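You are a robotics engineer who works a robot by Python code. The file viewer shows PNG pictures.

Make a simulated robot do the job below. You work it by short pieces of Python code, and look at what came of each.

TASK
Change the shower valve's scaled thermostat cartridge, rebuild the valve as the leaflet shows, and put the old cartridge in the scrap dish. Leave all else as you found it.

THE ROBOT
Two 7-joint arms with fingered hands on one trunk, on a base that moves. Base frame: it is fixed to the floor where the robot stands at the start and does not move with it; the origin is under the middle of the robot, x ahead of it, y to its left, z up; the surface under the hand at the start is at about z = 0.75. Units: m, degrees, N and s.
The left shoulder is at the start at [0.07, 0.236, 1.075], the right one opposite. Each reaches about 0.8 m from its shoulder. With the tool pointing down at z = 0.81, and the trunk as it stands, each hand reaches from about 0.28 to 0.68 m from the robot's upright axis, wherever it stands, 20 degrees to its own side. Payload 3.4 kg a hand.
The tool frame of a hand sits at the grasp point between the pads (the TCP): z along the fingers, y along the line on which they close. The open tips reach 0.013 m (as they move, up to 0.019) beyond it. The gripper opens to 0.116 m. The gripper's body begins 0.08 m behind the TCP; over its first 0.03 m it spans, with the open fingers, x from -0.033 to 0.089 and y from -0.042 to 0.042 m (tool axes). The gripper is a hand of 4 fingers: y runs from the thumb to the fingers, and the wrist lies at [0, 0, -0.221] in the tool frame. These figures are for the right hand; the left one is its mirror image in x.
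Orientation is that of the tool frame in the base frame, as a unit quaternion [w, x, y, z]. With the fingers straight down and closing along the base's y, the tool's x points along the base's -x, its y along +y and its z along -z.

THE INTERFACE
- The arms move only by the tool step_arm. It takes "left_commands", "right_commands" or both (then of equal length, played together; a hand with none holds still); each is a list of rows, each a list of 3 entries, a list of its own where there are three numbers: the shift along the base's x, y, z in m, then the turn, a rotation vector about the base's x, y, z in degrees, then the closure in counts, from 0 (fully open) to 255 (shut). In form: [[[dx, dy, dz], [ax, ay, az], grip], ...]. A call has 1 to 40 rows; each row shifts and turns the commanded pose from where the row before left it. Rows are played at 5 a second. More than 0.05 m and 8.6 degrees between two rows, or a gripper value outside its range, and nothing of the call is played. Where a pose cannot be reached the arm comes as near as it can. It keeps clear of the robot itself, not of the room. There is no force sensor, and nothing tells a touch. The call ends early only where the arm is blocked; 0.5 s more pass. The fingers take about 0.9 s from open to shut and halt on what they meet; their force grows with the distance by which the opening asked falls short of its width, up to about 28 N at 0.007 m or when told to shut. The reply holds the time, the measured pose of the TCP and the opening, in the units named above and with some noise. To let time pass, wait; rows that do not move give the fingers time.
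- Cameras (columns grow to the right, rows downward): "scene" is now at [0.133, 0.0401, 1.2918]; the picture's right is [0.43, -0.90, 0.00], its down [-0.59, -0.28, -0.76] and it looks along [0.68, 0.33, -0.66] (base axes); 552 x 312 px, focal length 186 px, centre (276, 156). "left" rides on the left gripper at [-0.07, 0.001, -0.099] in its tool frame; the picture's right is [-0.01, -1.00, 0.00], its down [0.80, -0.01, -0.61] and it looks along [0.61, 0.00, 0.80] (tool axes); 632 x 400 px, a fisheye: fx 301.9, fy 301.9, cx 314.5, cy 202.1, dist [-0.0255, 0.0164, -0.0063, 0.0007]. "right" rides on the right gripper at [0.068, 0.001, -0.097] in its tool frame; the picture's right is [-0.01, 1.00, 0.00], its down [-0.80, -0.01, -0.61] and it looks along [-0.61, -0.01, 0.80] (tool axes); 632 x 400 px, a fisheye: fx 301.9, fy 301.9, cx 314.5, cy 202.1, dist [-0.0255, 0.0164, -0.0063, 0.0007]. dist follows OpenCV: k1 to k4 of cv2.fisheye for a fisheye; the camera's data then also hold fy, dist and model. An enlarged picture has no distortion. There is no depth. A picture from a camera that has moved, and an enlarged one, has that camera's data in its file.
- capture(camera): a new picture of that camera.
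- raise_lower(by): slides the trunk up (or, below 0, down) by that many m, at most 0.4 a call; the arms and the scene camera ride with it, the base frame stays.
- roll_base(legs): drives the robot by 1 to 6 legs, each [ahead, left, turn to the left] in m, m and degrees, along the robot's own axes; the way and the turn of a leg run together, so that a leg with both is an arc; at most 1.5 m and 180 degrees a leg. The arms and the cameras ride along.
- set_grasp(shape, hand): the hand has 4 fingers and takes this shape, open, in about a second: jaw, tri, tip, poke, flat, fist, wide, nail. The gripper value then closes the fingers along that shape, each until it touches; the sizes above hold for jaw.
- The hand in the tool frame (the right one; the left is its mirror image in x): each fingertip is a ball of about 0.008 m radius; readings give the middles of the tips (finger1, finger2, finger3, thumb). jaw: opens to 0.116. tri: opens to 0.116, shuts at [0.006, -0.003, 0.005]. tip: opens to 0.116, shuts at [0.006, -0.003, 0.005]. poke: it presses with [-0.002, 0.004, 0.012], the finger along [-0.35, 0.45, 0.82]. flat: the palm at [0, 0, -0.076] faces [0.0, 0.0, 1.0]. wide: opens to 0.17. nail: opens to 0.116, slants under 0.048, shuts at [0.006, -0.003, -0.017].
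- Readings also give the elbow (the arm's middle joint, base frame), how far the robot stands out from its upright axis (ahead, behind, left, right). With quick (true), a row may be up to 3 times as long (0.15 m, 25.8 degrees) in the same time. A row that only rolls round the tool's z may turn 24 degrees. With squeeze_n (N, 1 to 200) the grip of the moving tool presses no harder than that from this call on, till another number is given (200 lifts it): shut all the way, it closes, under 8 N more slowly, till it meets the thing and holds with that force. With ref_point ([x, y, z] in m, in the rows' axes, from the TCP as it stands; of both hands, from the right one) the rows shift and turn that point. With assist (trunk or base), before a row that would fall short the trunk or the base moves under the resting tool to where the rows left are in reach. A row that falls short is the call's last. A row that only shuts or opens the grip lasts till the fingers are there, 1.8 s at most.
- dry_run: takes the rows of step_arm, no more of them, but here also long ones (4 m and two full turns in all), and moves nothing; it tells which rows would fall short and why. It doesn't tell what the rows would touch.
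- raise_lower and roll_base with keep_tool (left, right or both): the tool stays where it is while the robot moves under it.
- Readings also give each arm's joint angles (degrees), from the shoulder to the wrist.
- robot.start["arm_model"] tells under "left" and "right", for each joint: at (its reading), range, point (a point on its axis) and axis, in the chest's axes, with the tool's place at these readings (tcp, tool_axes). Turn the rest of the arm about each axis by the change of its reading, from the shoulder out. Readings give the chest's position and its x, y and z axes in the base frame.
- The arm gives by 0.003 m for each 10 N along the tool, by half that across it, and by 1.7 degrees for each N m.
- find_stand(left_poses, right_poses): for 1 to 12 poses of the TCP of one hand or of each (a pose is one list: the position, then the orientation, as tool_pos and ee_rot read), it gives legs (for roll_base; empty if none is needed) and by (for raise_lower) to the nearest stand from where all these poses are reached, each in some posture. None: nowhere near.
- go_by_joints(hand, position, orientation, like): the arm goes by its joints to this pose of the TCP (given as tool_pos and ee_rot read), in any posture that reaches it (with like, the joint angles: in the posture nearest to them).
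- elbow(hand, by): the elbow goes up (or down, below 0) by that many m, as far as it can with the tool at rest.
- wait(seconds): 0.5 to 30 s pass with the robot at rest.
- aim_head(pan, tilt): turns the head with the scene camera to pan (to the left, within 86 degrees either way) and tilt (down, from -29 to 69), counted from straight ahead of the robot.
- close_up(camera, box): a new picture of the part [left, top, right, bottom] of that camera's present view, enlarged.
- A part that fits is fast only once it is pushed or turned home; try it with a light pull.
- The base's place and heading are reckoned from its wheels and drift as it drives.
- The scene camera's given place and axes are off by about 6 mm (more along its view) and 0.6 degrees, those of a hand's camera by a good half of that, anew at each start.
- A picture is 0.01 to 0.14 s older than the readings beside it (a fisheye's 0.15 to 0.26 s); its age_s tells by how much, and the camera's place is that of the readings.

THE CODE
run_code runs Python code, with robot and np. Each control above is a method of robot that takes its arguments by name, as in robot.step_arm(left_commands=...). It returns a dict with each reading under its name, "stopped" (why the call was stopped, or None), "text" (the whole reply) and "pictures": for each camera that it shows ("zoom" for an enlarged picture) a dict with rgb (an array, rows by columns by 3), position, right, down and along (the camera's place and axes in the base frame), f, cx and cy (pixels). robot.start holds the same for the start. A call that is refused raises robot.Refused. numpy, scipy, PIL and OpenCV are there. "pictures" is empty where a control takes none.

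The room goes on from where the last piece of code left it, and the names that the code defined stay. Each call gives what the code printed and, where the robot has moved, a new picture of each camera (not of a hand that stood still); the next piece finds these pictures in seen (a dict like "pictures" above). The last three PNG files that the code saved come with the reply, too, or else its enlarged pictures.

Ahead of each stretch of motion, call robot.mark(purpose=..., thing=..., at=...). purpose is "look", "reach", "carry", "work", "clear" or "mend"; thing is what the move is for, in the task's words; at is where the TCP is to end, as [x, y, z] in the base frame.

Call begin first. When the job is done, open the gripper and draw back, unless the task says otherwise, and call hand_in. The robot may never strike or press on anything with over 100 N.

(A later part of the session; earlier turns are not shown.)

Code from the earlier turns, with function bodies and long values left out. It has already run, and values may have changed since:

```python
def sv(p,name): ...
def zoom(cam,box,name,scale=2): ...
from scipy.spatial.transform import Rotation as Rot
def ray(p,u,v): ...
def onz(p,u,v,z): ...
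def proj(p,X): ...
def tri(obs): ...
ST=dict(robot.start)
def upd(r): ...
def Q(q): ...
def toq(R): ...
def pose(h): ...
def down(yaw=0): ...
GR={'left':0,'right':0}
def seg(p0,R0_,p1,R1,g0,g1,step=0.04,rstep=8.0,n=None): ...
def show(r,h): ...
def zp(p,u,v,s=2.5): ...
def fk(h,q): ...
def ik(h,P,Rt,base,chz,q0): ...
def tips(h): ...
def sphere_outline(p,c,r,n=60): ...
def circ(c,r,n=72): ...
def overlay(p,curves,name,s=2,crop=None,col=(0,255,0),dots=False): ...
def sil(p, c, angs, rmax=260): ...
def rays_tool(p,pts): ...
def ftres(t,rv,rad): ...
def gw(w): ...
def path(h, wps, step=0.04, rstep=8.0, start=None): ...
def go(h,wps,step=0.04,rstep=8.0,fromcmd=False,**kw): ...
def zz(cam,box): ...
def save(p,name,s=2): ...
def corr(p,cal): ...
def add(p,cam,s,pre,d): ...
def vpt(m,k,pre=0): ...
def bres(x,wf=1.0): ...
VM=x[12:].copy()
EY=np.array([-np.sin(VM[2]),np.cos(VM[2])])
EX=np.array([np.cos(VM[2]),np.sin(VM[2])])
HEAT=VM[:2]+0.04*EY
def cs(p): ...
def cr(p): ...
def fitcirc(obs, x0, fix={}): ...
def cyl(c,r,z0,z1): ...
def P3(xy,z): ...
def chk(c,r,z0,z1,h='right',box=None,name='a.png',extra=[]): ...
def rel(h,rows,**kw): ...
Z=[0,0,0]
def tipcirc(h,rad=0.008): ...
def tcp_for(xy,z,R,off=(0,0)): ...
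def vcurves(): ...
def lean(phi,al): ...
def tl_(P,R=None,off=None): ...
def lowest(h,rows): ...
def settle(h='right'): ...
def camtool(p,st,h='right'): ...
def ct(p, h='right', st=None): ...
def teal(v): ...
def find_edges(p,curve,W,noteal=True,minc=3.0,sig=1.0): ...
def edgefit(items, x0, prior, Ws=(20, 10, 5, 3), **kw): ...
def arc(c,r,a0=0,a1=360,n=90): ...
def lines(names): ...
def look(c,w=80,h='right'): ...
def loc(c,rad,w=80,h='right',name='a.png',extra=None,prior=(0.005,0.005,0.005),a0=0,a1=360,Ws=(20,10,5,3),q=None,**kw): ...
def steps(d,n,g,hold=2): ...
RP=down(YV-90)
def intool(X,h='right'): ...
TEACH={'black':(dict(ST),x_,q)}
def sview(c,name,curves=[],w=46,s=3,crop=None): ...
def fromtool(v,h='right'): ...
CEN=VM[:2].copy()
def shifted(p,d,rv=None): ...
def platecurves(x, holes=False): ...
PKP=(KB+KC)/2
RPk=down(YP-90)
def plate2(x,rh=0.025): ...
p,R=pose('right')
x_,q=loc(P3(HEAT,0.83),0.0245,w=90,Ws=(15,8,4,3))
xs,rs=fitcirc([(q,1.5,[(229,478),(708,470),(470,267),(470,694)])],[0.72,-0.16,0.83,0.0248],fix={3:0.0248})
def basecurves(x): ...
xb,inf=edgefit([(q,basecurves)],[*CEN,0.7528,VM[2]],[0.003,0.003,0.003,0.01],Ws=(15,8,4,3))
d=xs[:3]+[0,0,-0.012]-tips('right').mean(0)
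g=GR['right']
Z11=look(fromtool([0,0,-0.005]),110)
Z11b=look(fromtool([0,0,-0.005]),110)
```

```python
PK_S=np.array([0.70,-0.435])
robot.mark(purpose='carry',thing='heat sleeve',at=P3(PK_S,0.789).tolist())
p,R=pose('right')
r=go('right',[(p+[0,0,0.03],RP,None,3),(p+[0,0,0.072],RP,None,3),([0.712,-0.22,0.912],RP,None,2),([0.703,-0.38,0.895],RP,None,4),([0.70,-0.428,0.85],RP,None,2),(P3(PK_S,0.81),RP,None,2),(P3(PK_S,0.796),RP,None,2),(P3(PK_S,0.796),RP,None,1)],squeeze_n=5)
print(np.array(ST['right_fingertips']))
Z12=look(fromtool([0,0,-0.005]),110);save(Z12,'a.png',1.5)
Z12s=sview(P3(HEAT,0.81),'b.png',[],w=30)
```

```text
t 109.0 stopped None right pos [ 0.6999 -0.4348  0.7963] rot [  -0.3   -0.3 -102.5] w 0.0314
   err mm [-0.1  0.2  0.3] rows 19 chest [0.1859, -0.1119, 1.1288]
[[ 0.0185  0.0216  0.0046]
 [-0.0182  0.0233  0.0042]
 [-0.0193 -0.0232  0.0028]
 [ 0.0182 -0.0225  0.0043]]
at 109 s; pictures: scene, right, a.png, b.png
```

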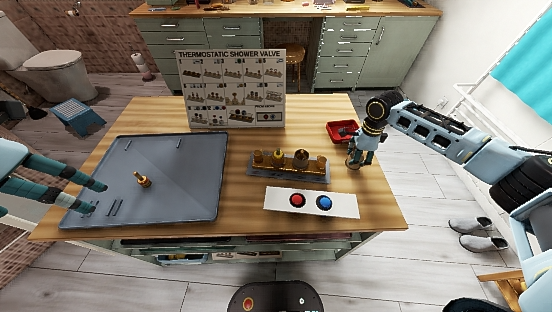

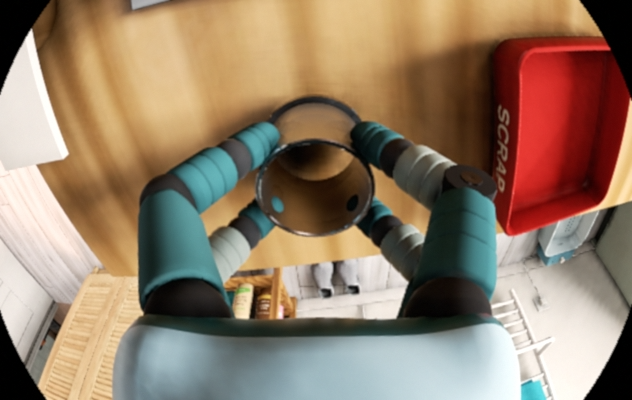

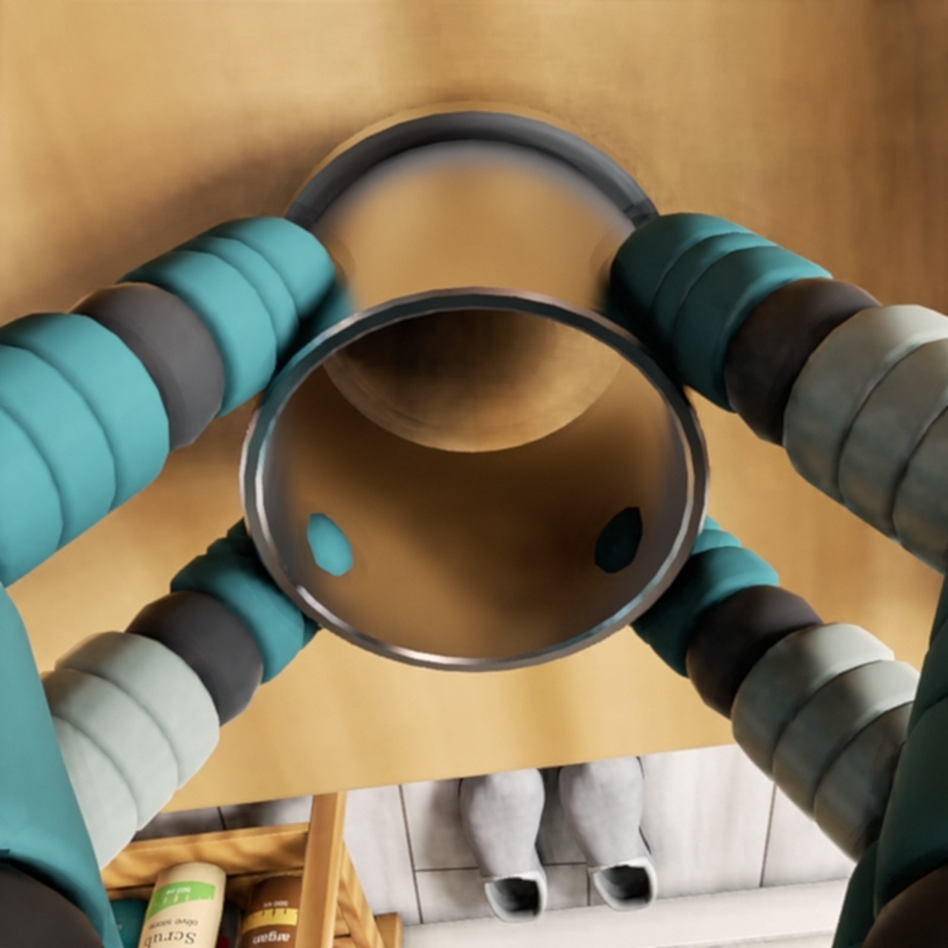

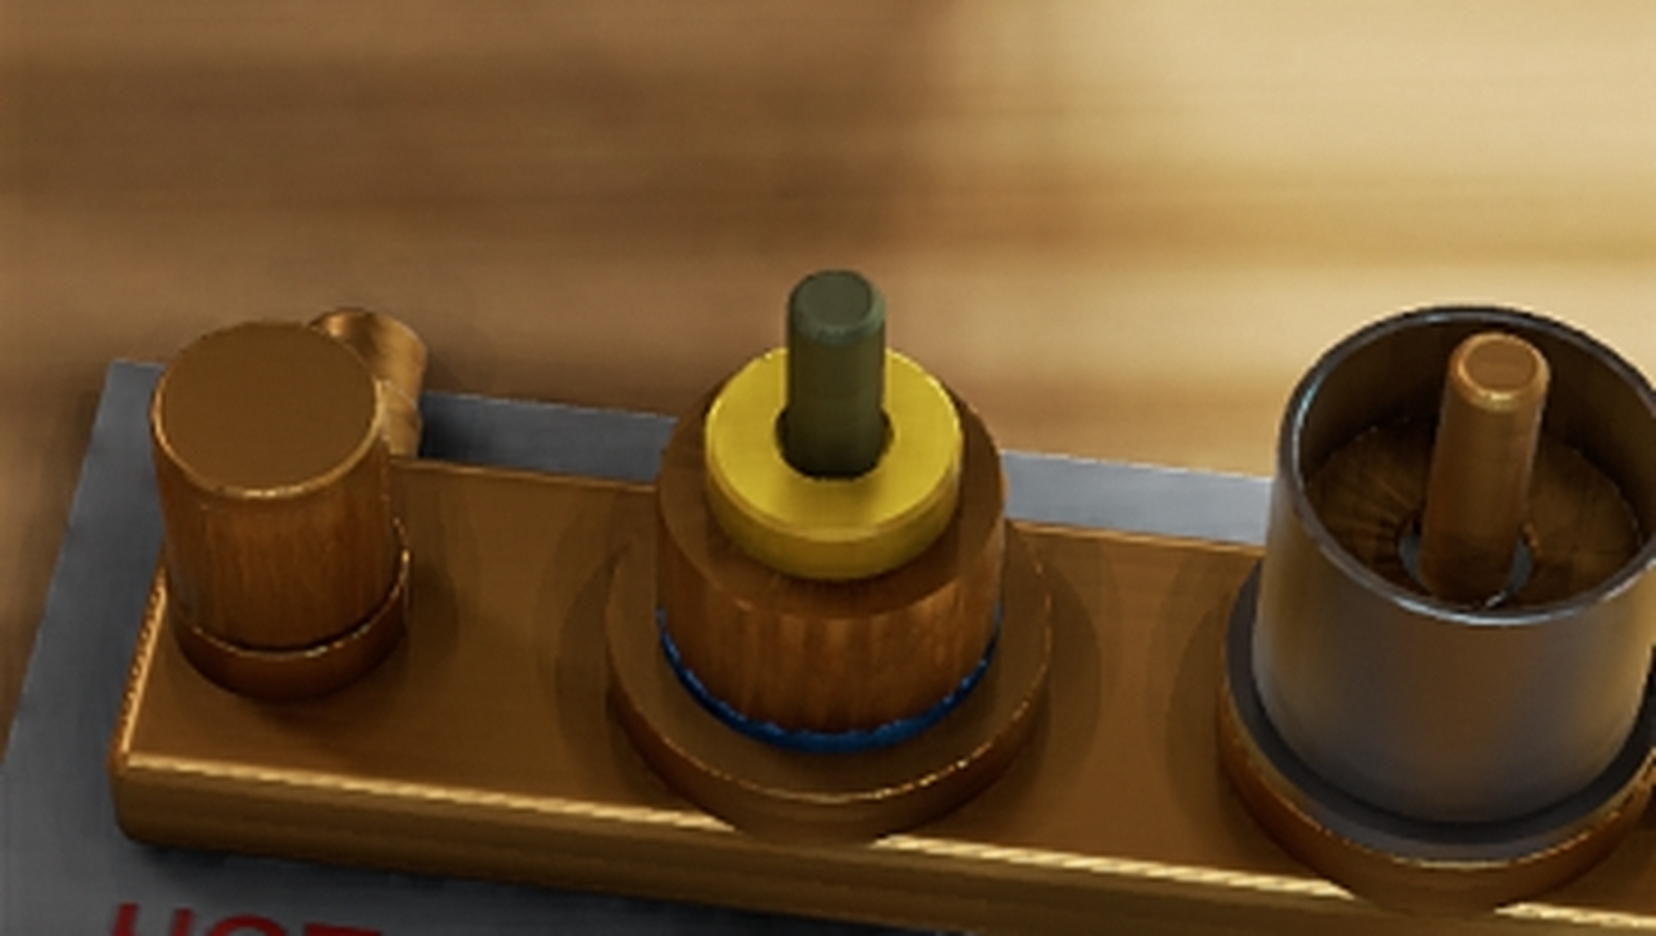

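```python
def axis_r(p,s,uv,c):
    o,d=ray(*zp(p,*uv,s));n=np.array([-d[1],d[0]]);n/=np.linalg.norm(n);return float(np.dot(o[:2]-c,n))
def axis_z(p,s,uv,c,r,near=True):
    o,d=ray(*zp(p,*uv,s));e=o[:2]-c;A=d[:2]@d[:2];B=2*e@d[:2];C=e@e-r*r;D=np.sqrt(max(B*B-4*A*C,0));t=(-B+(-D if near else D))/2/A;return round(float(o[2]+t*d[2]),4)
for n,a,b in [('stem',(787,310),(886,310)),('ring',(705,440),(963,440)),('nut',(657,490),(1007,495)),('boss',(606,640),(1052,640))]:
    ra,rb=axis_r(Z12s,3,a,HEAT),axis_r(Z12s,3,b,HEAT);print(n,round(abs(ra-rb)/2,4),round((ra+rb)/2,4))
for n,uv,rr in [('ring top',(834,519),0.0145),('ring top edge',(834,529),0.0155),('ring bottom',(834,579),0.0155),('nut top',(832,617),0.0213),('nut bottom',(830,731),0.0213),('oring',(830,752),0.0215),('boss top',(829,800),0.0278),('stem top',(836,335),0.0045)]:
    print(n,axis_z(Z12s,3,uv,HEAT,rr))
xs,rs=fitcirc([(Z12,1.5,[(239,482),(709,475),(474,288),(474,672)])],[0.70,-0.435,0.80,0.0248],fix={3:0.0248});print(xs,rs,intool(xs[:3]))
print('inner bottom',axis_z(Z12,1.5,(474,452),xs[:2],0.0225,False),'flange',axis_z(Z12,1.5,(474,102),xs[:2],0.028))
```

```text
stem 0.006 -0.0004
ring 0.0161 -0.0003
nut 0.0221 -0.0002
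boss 0.0292 -0.0001
ring top 0.8227
ring top edge 0.822
ring bottom 0.8119
nut top 0.8117
nut bottom 0.7874
oring 0.7831
boss top 0.7814
stem top 0.846
[ 0.6999 -0.4348  0.8041  0.0248] [-0.04 -0.04  0.04  0.03] [-0.0001 -0.     -0.0078]
inner bottom 0.7603 flange 0.7594
at 109 s; pictures: none, as the robot has not moved
```

```python
r=rel('right',steps([0,0,-0.007],3,255,1));z_td=ST['right_tool_pos'][2]
r=rel('right',[[Z,Z,gw(0.052)]]);print(np.array(ST['right_fingertips']))
robot.mark(purpose='reach',thing='stop ring',at=P3(HEAT,0.827).tolist())
p,R=pose('right');PK_S=p[:2].copy()
r=go('right',[(p+[0,0,0.035],RP,None,2),([0.702,-0.405,0.872],RP,None,2),([0.708,-0.30,0.885],RP,gw(0.04),3),([0.717,-0.19,0.882],RP,gw(0.028),3),(P3(HEAT,0.874),RP,None,1),(P3(HEAT,0.85),RP,None,2),(P3(HEAT,0.85),RP,None,2)])
x_,q=loc(P3(HEAT,0.8235),0.0152,w=80,Ws=(15,8,4,3));print(tips('right').mean(0)-x_)
_=sview(P3(PK_S,0.78),'b.png',[arc(P3(PK_S,0.7978),0.0248)],w=25,s=2)
```

```text
t 110.5 stopped None right pos [ 0.699  -0.436   0.7905] rot [  -0.3   -0.3 -102.5] w 0.0316
t 111.7 stopped None right pos [ 0.6989 -0.4355  0.7903] rot [  -0.3   -0.3 -102.5] w 0.0523
[[ 0.0194  0.0339  0.0048]
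 [-0.0194  0.0339  0.0047]
 [-0.0188 -0.0335  0.0041]
 [ 0.0196 -0.0342  0.0036]]
t 115.5 stopped None right pos [ 0.7214 -0.1594  0.8499] rot [   0.     0.  -101.8] w 0.0273
   err mm [ 1.5  1.1 -0.1] rows 15 chest [0.1868, -0.1108, 1.1268]
loc [ 0.7195 -0.1597  0.8239] {'n': 62, 'inl': 42, 'med': 0.74}
[ 0.0018 -0.0001  0.0212]
at 115 s; pictures: scene, right, a.png, b.png
```

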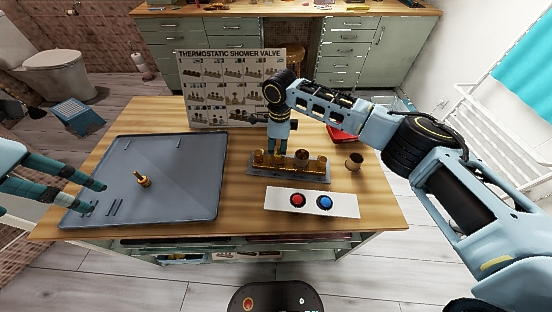

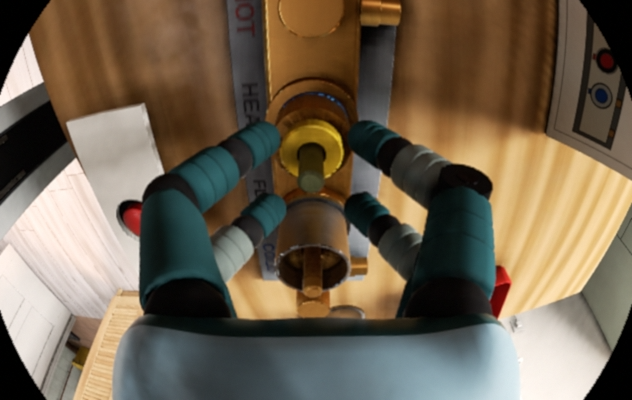

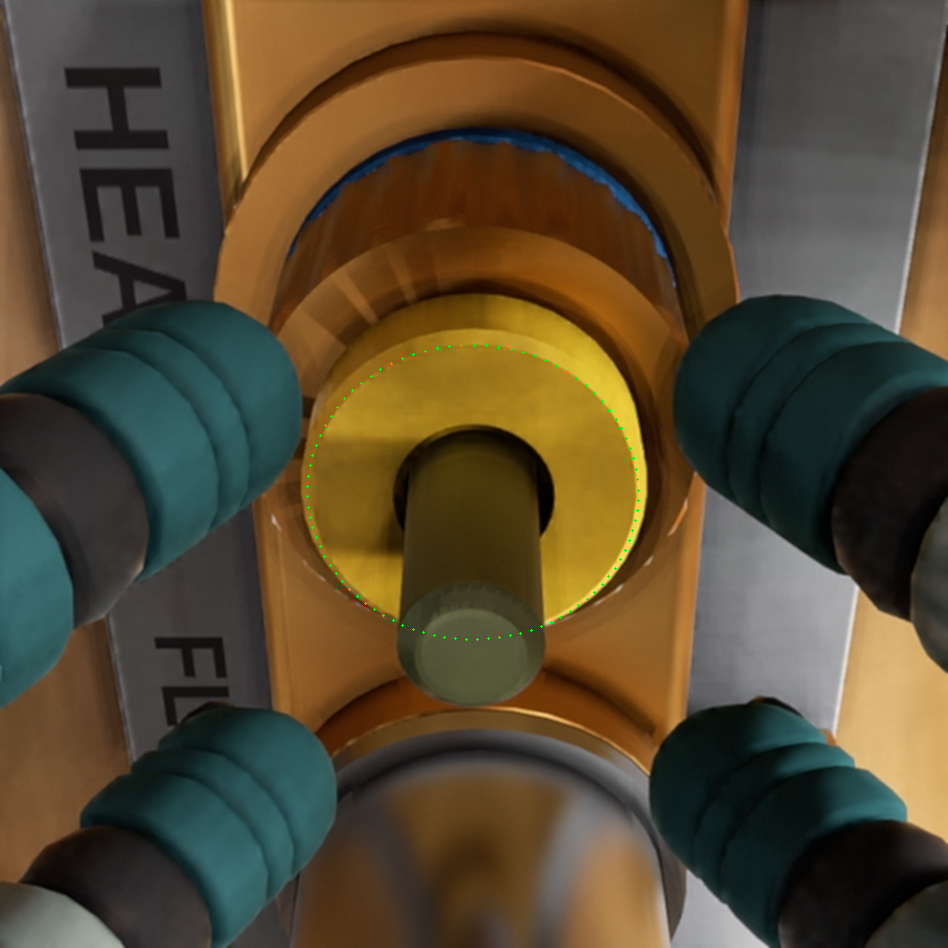

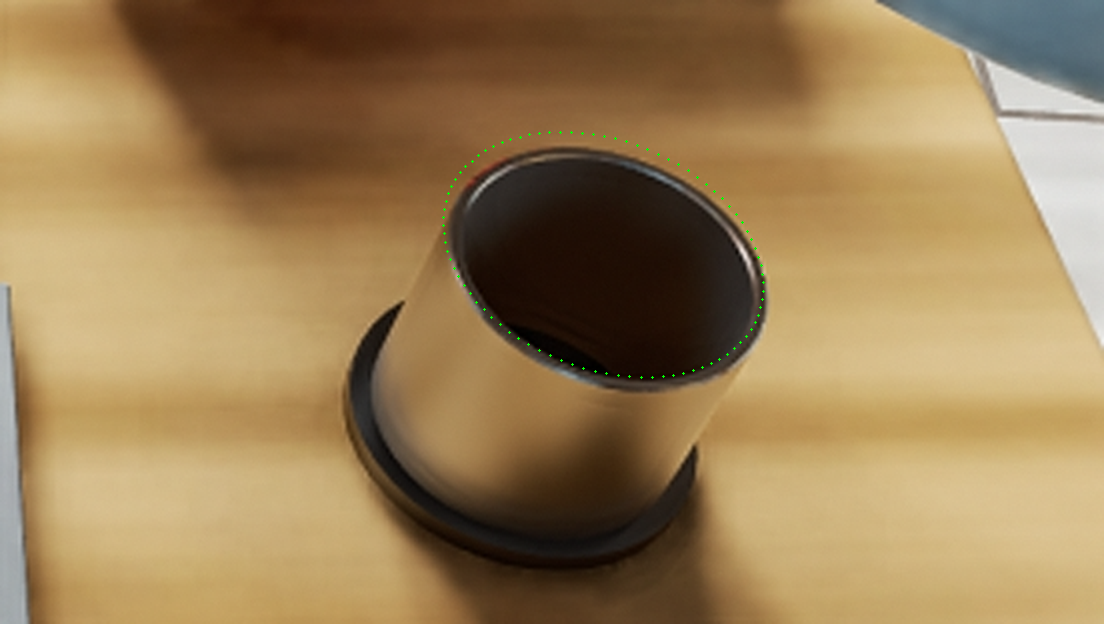

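```python
for z in (0.812,0.815,0.818):
    c,rs=fitcirc([(Z12s,3,[(152,410),(388,408),(272,321),(268,503)])],[0.735,-0.09,z,0.0145],fix={2:z});print(c,np.dot(c[:2]-CEN,EX),np.dot(c[:2]-CEN,EY))
xr,rs=fitcirc([(q,1.5,[(302,485),(648,480),(476,328),(400,626),(548,622)])],[0.72,-0.16,0.822,0.016],fix={3:0.016});print(xr,rs)
d=P3(x_,0.8207+0.0012)-tips('right').mean(0);print(d);g=GR['right']
r=rel('right',steps([d[0],d[1],d[2]+0.007],2,g,0)+steps([0,0,-0.007],2,g,2))
x2,q=loc(x_,0.0152,w=80,Ws=(10,6,4,3));print(tips('right').mean(0)-x2,np.array(ST['right_fingertips']))
_=sview(P3(HEAT,0.82),'b.png',[],w=24)
```

```text
[ 0.737  -0.0902  0.812   0.015 ] 0.001987885343880544 0.11233107379027592
[ 0.7346 -0.0903  0.815   0.0149] -0.0003727670301548365 0.11164586652410703
[ 0.7321 -0.0905  0.818   0.0148] -0.0027334198112015477 0.11096066125627914
[ 0.7197 -0.1594  0.8232  0.016 ] [-0.16  0.06  0.04  0.26 -0.22]
[-0.0018  0.0001 -0.0232]
t 116.7 stopped None right pos [ 0.7202 -0.161   0.8266] rot [   0.     0.  -101.8] w 0.0273
loc [ 0.7195 -0.161   0.8221] {'n': 67, 'inl': 60, 'med': 0.2}
[ 0.0006 -0.0005 -0.0002] [[ 0.0184  0.0217  0.005 ]
 [-0.019   0.0223  0.0034]
 [-0.0191 -0.0216  0.005 ]
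 [ 0.0179 -0.0222  0.0056]]
at 117 s; pictures: scene, right, a.png, b.png
```

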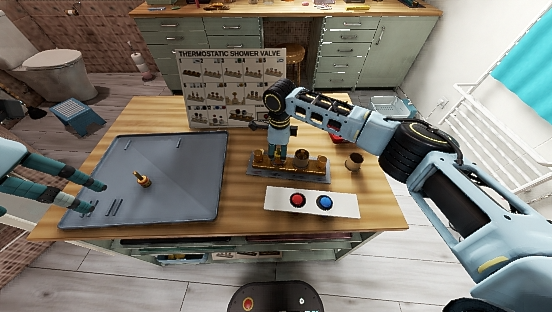

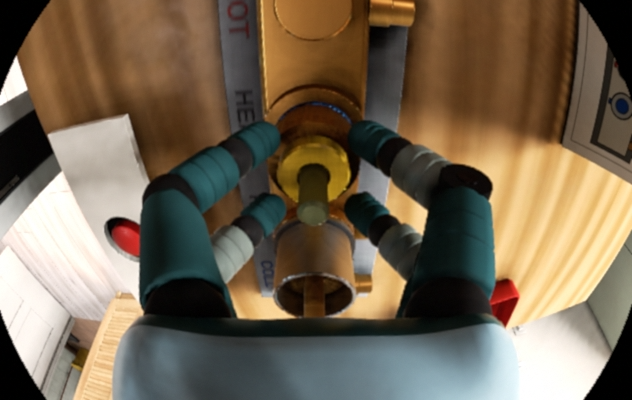

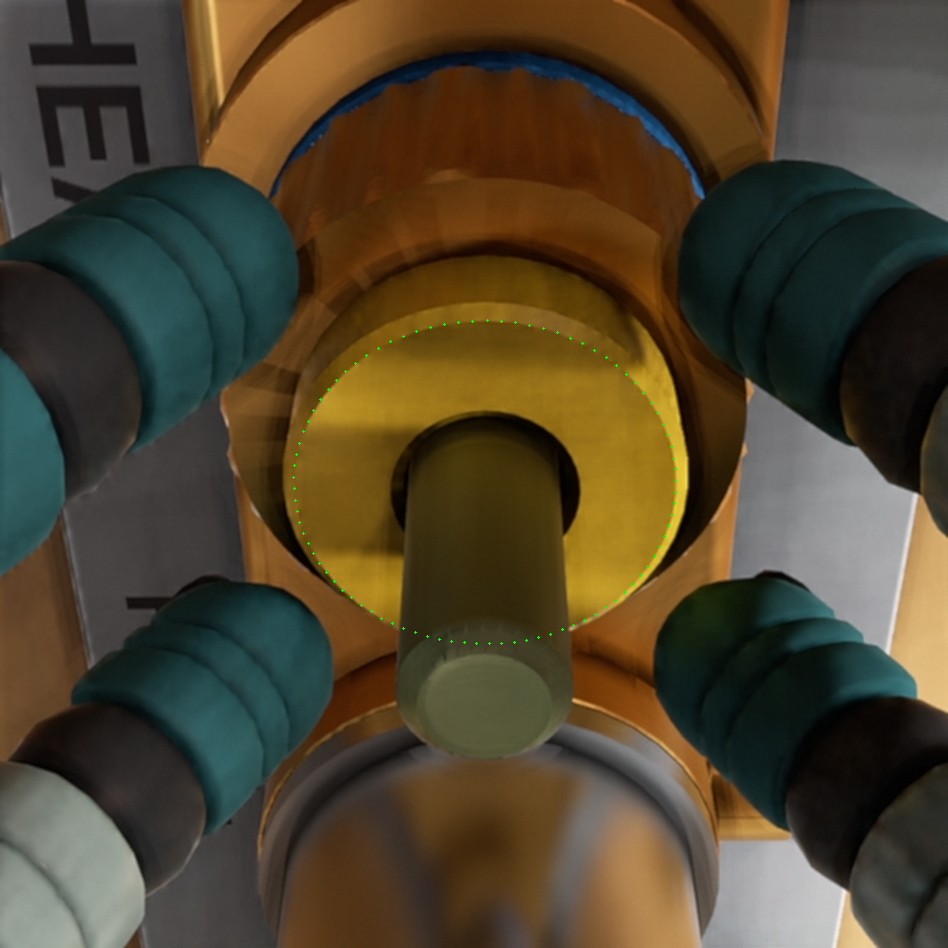

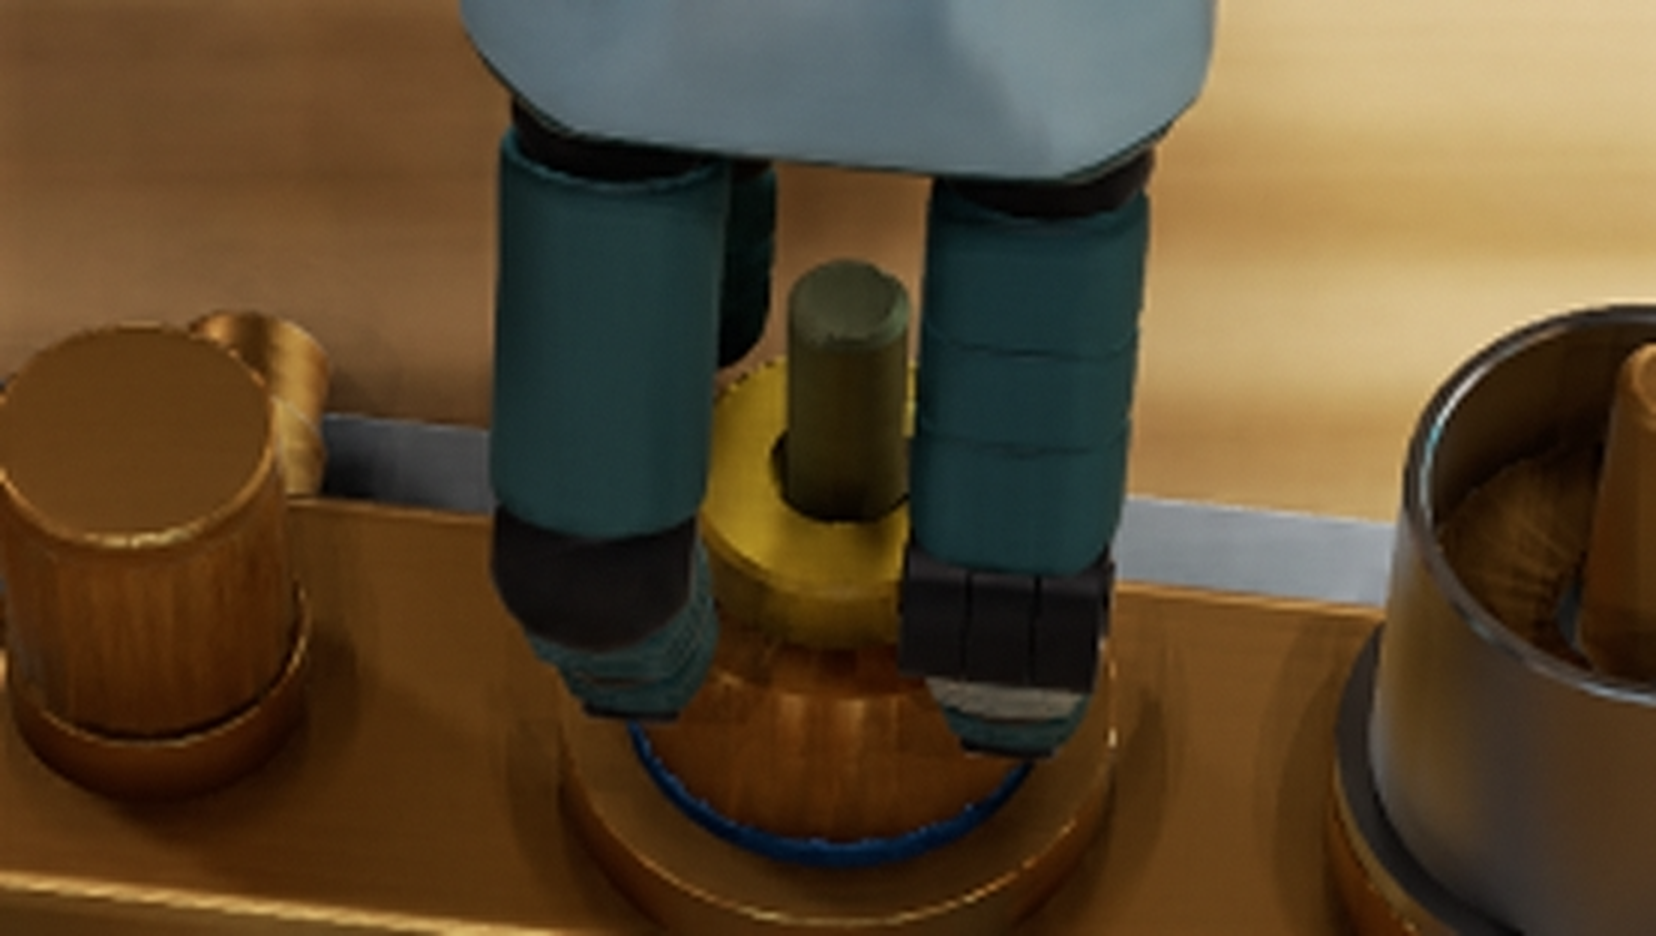

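```python
r=rel('right',[[[-0.0004,0.0004,-0.0021],Z,g],[Z,Z,g],[Z,Z,255],[Z,Z,255]],squeeze_n=8)
print(np.array(ST['right_fingertips']));tipcirc('right')
x2,q=loc(x2,0.0152,w=80,Ws=(10,6,4,3));print(tips('right').mean(0)-x2,intool(x2));TEACH['ring']=(dict(ST),x2,q)
robot.mark(purpose='work',thing='stop ring',at=P3(HEAT,0.872).tolist())
r=rel('right',steps([-0.0007,0,0.007],4,255,1));print(np.array(ST['right_fingertips']))
Zq=look(fromtool([0,0,0]),80);save(Zq,'b.png',1.5)
_=sview(P3(HEAT,0.82),'c.png',[],w=24)
```

```text
t 118.6 stopped None right pos [ 0.7188 -0.1592  0.8263] rot [   0.3    0.  -101.8] w 0.0106
[[ 0.0194  0.0154  0.0061]
 [-0.0191  0.016   0.0052]
 [-0.0191 -0.0162  0.0042]
 [ 0.0187 -0.0142  0.0049]]
tips centre [ 0.7191 -0.1598] r 0.0166 res [ 0.4 -0.3  0.4 -0.4] z [0.8203 0.8211 0.822  0.8214]
loc [ 0.7192 -0.1604  0.8225] {'n': 65, 'inl': 62, 'med': 0.19}
[-0.0001  0.0011 -0.0013] [-0.0011  0.0006  0.0038]
t 119.7 stopped None right pos [ 0.7189 -0.1592  0.8267] rot [  -0.1    0.1 -101.8] w 0.0105
[[ 0.0194  0.0154  0.0061]
 [-0.0191  0.016   0.0052]
 [-0.0191 -0.0162  0.0042]
 [ 0.0205 -0.0134  0.0049]]
at 120 s; pictures: scene, right, a.png, b.png, c.png
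```

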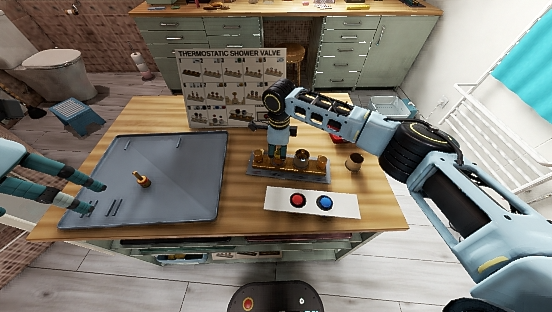

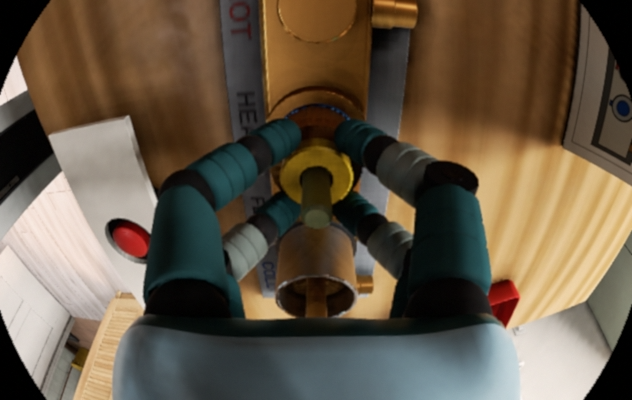

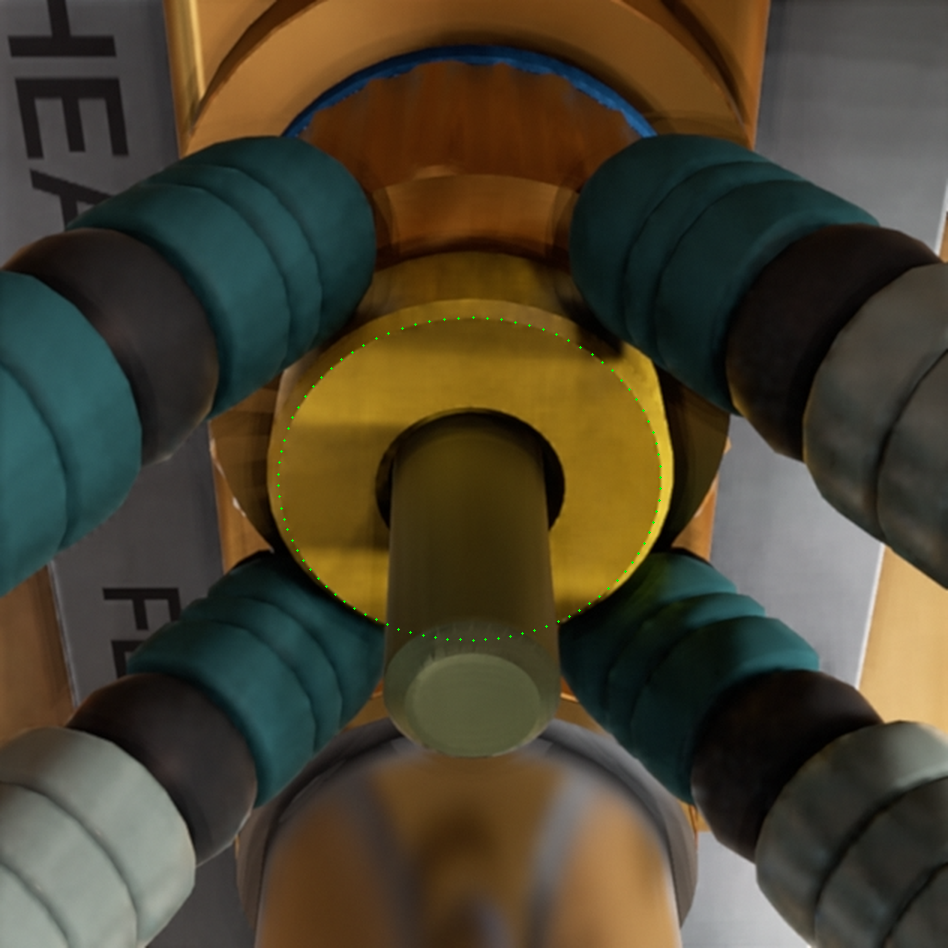

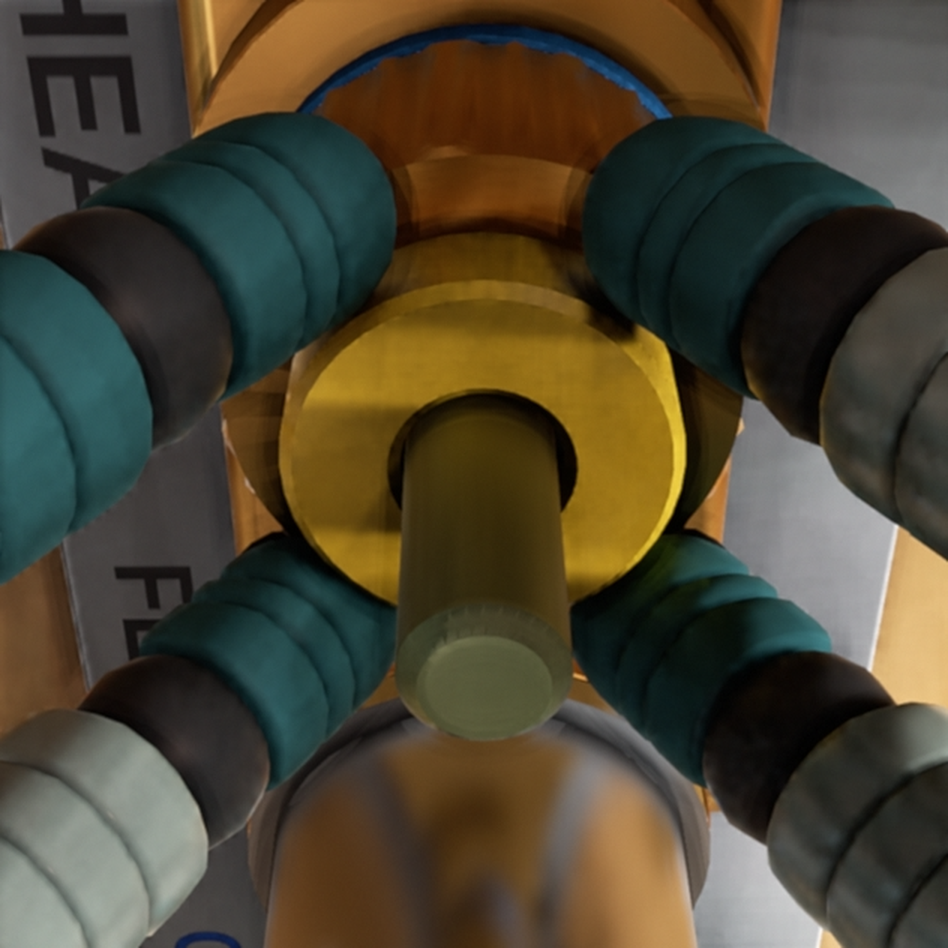

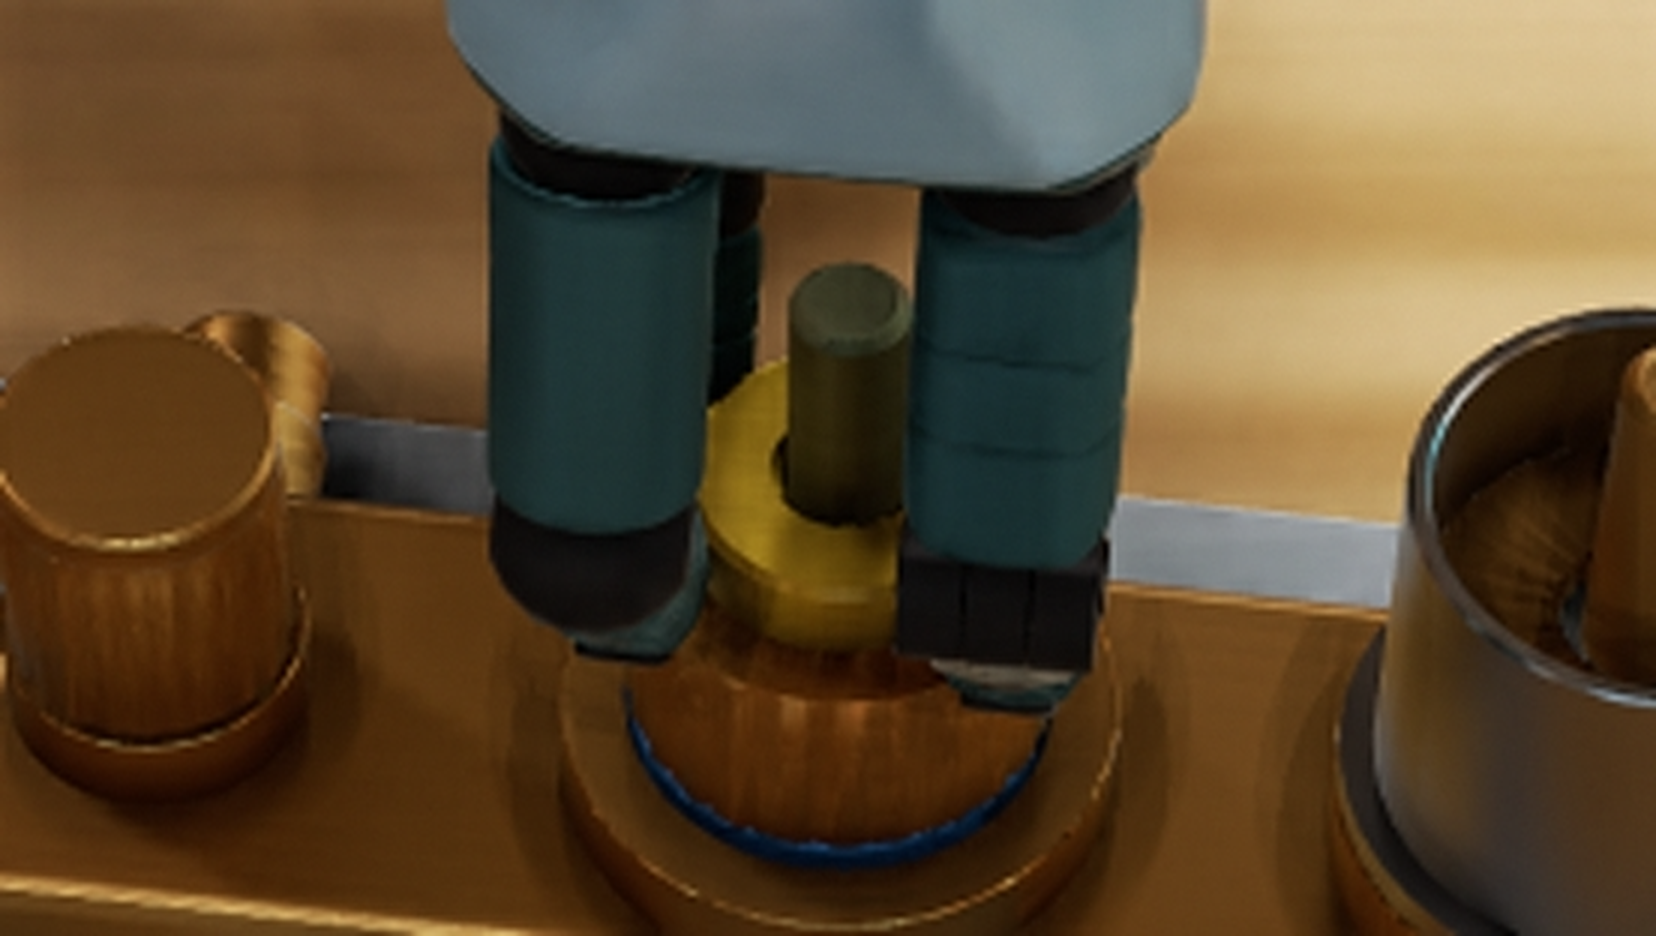

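```python
robot.mark(purpose='mend',thing='stop ring',at=P3(HEAT,0.805).tolist())
r=rel('right',[[[0.0005,0,-0.004],Z,255],[Z,Z,255],[Z,Z,gw(0.03)]])
r=upd(robot.set_grasp(shape='nail',hand='right'));GR['right']=0
g=gw(0.026)
r=rel('right',[[Z,Z,g]]);print(np.array(ST['right_fingertips']))
x2,q=loc(P3(HEAT,0.8225),0.0152,w=80,Ws=(15,8,4,3));print(tips('right').mean(0)-x2)
```

```text
t 121.1 stopped None right pos [ 0.7189 -0.1606  0.8265] rot [   0.     0.1 -101.9] w 0.0317
t 123.9 stopped None right pos [ 0.7185 -0.1606  0.8266] rot [   0.     0.  -101.8] w 0.0268
[[ 0.0184  0.0209 -0.018 ]
 [-0.0189  0.0215 -0.0179]
 [-0.0193 -0.0208 -0.0181]
 [ 0.0197 -0.0211 -0.0179]]
loc [ 0.7202 -0.1566  0.8271] {'n': 69, 'inl': 64, 'med': 0.13}
[-0.0016 -0.0041  0.0175]
at 124 s; pictures: scene, right, a.png
```

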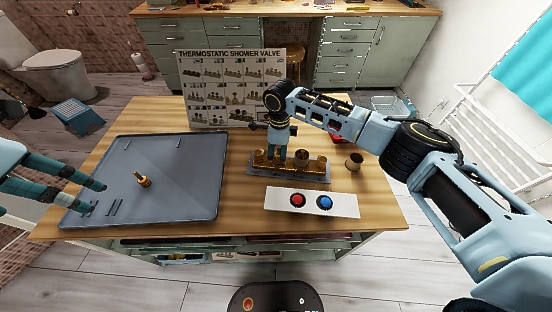

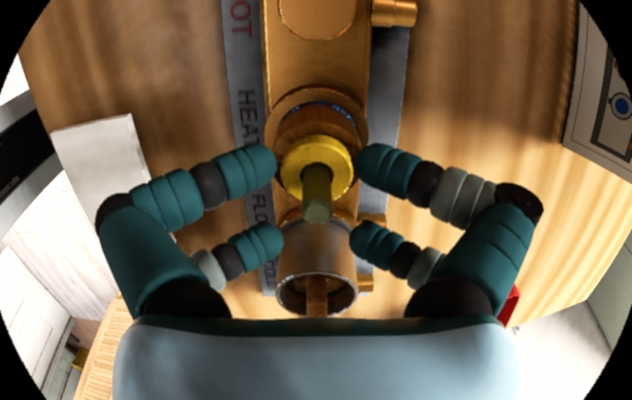

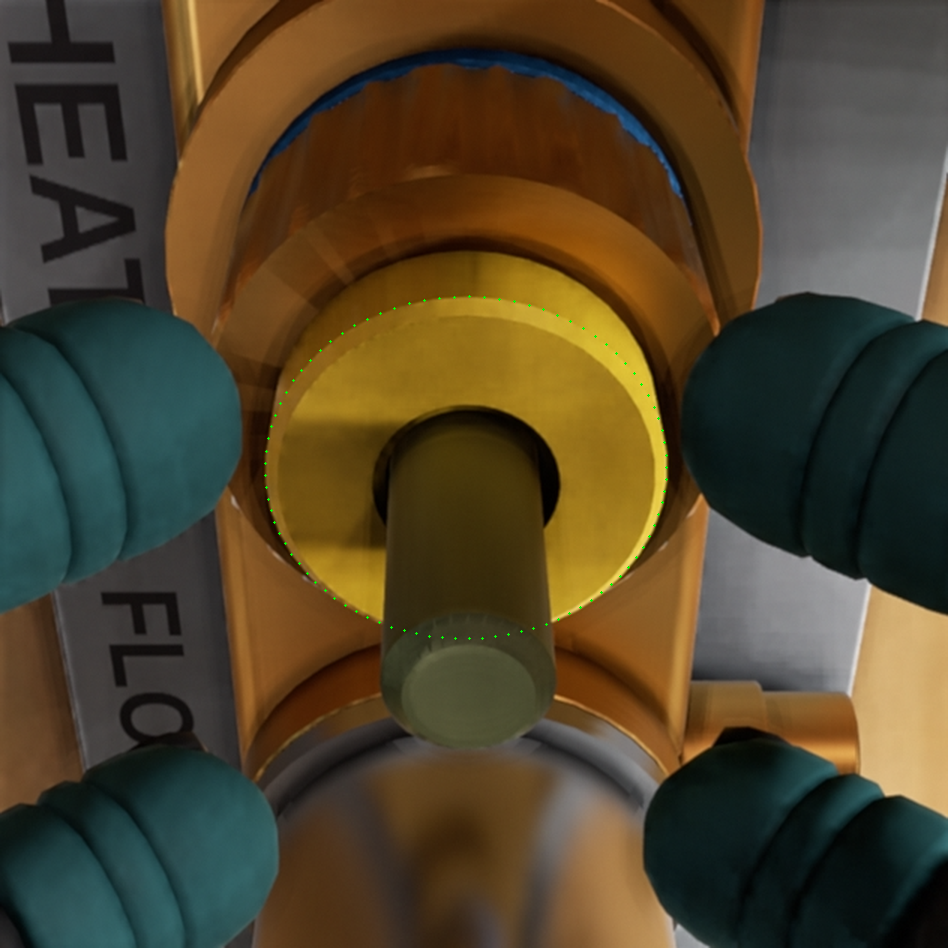

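```python
def ringc(x): return [arc(x,0.0151),arc(x-np.array([0,0,0.001]),0.016)]
def locm(fn,c,w=80,h='right',name='a.png',Ws=(5,4,3),prior=(0.003,)*3,q=None,**kw):
    q=look(c[:3],w,h) if q is None else q
    x,inf=edgefit([(q,fn)],c,prior,Ws=Ws,**kw);print('loc',x,inf)
    if name: overlay(q,fn(x),name,1.5,dots=True)
    return x,q
def multistart(fn,c,q,spread=0.0015,**kw):
    best=None
    for dx in (-1,0,1):
        for dy in (-1,0,1):
            x,inf=edgefit([(q,fn)],np.array(c)+[dx*spread,dy*spread,0],(0.003,)*3,Ws=(6,4,3),**kw)
            if best is None or inf['inl']>best[1]['inl']: best=(x,inf)
    print('loc',*best);return best[0]
x2=multistart(ringc,P3(HEAT,0.8225),q);d=x2+[0,0,0.0002]-tips('right').mean(0);print(d)
g=gw(0.0205)
r=rel('right',steps([d[0],d[1],d[2]+0.006],2,g,0)+steps([0,0,-0.006],2,g,2));print(np.array(ST['right_fingertips']))
q=look(x2,80);x2=multistart(ringc,x2,q);overlay(q,ringc(x2),'a.png',1.5,dots=True);print(tips('right').mean(0)-x2,tips('right')[:,2]-x2[2])
_=sview(P3(HEAT,0.82),'c.png',[],w=24)
```

```text
loc [ 0.7194 -0.1602  0.8223] {'n': 131, 'inl': 106, 'med': 0.47}
[ 0.0008  0.0004 -0.0221]
t 125.6 stopped None right pos [ 0.7195 -0.1605  0.8058] rot [   0.     0.  -101.8] w 0.0202
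[[ 0.0188  0.0172 -0.0166]
 [-0.0187  0.0177 -0.0172]
 [-0.0187 -0.0173 -0.0172]
 [ 0.0189 -0.0185 -0.0176]]
loc [ 0.7201 -0.1601  0.8233] {'n': 130, 'inl': 112, 'med': 0.61}
[-0.0008 -0.0003 -0.0003] [-0.0009 -0.0003 -0.0003  0.0001]
at 126 s; pictures: scene, right, a.png, c.png
```

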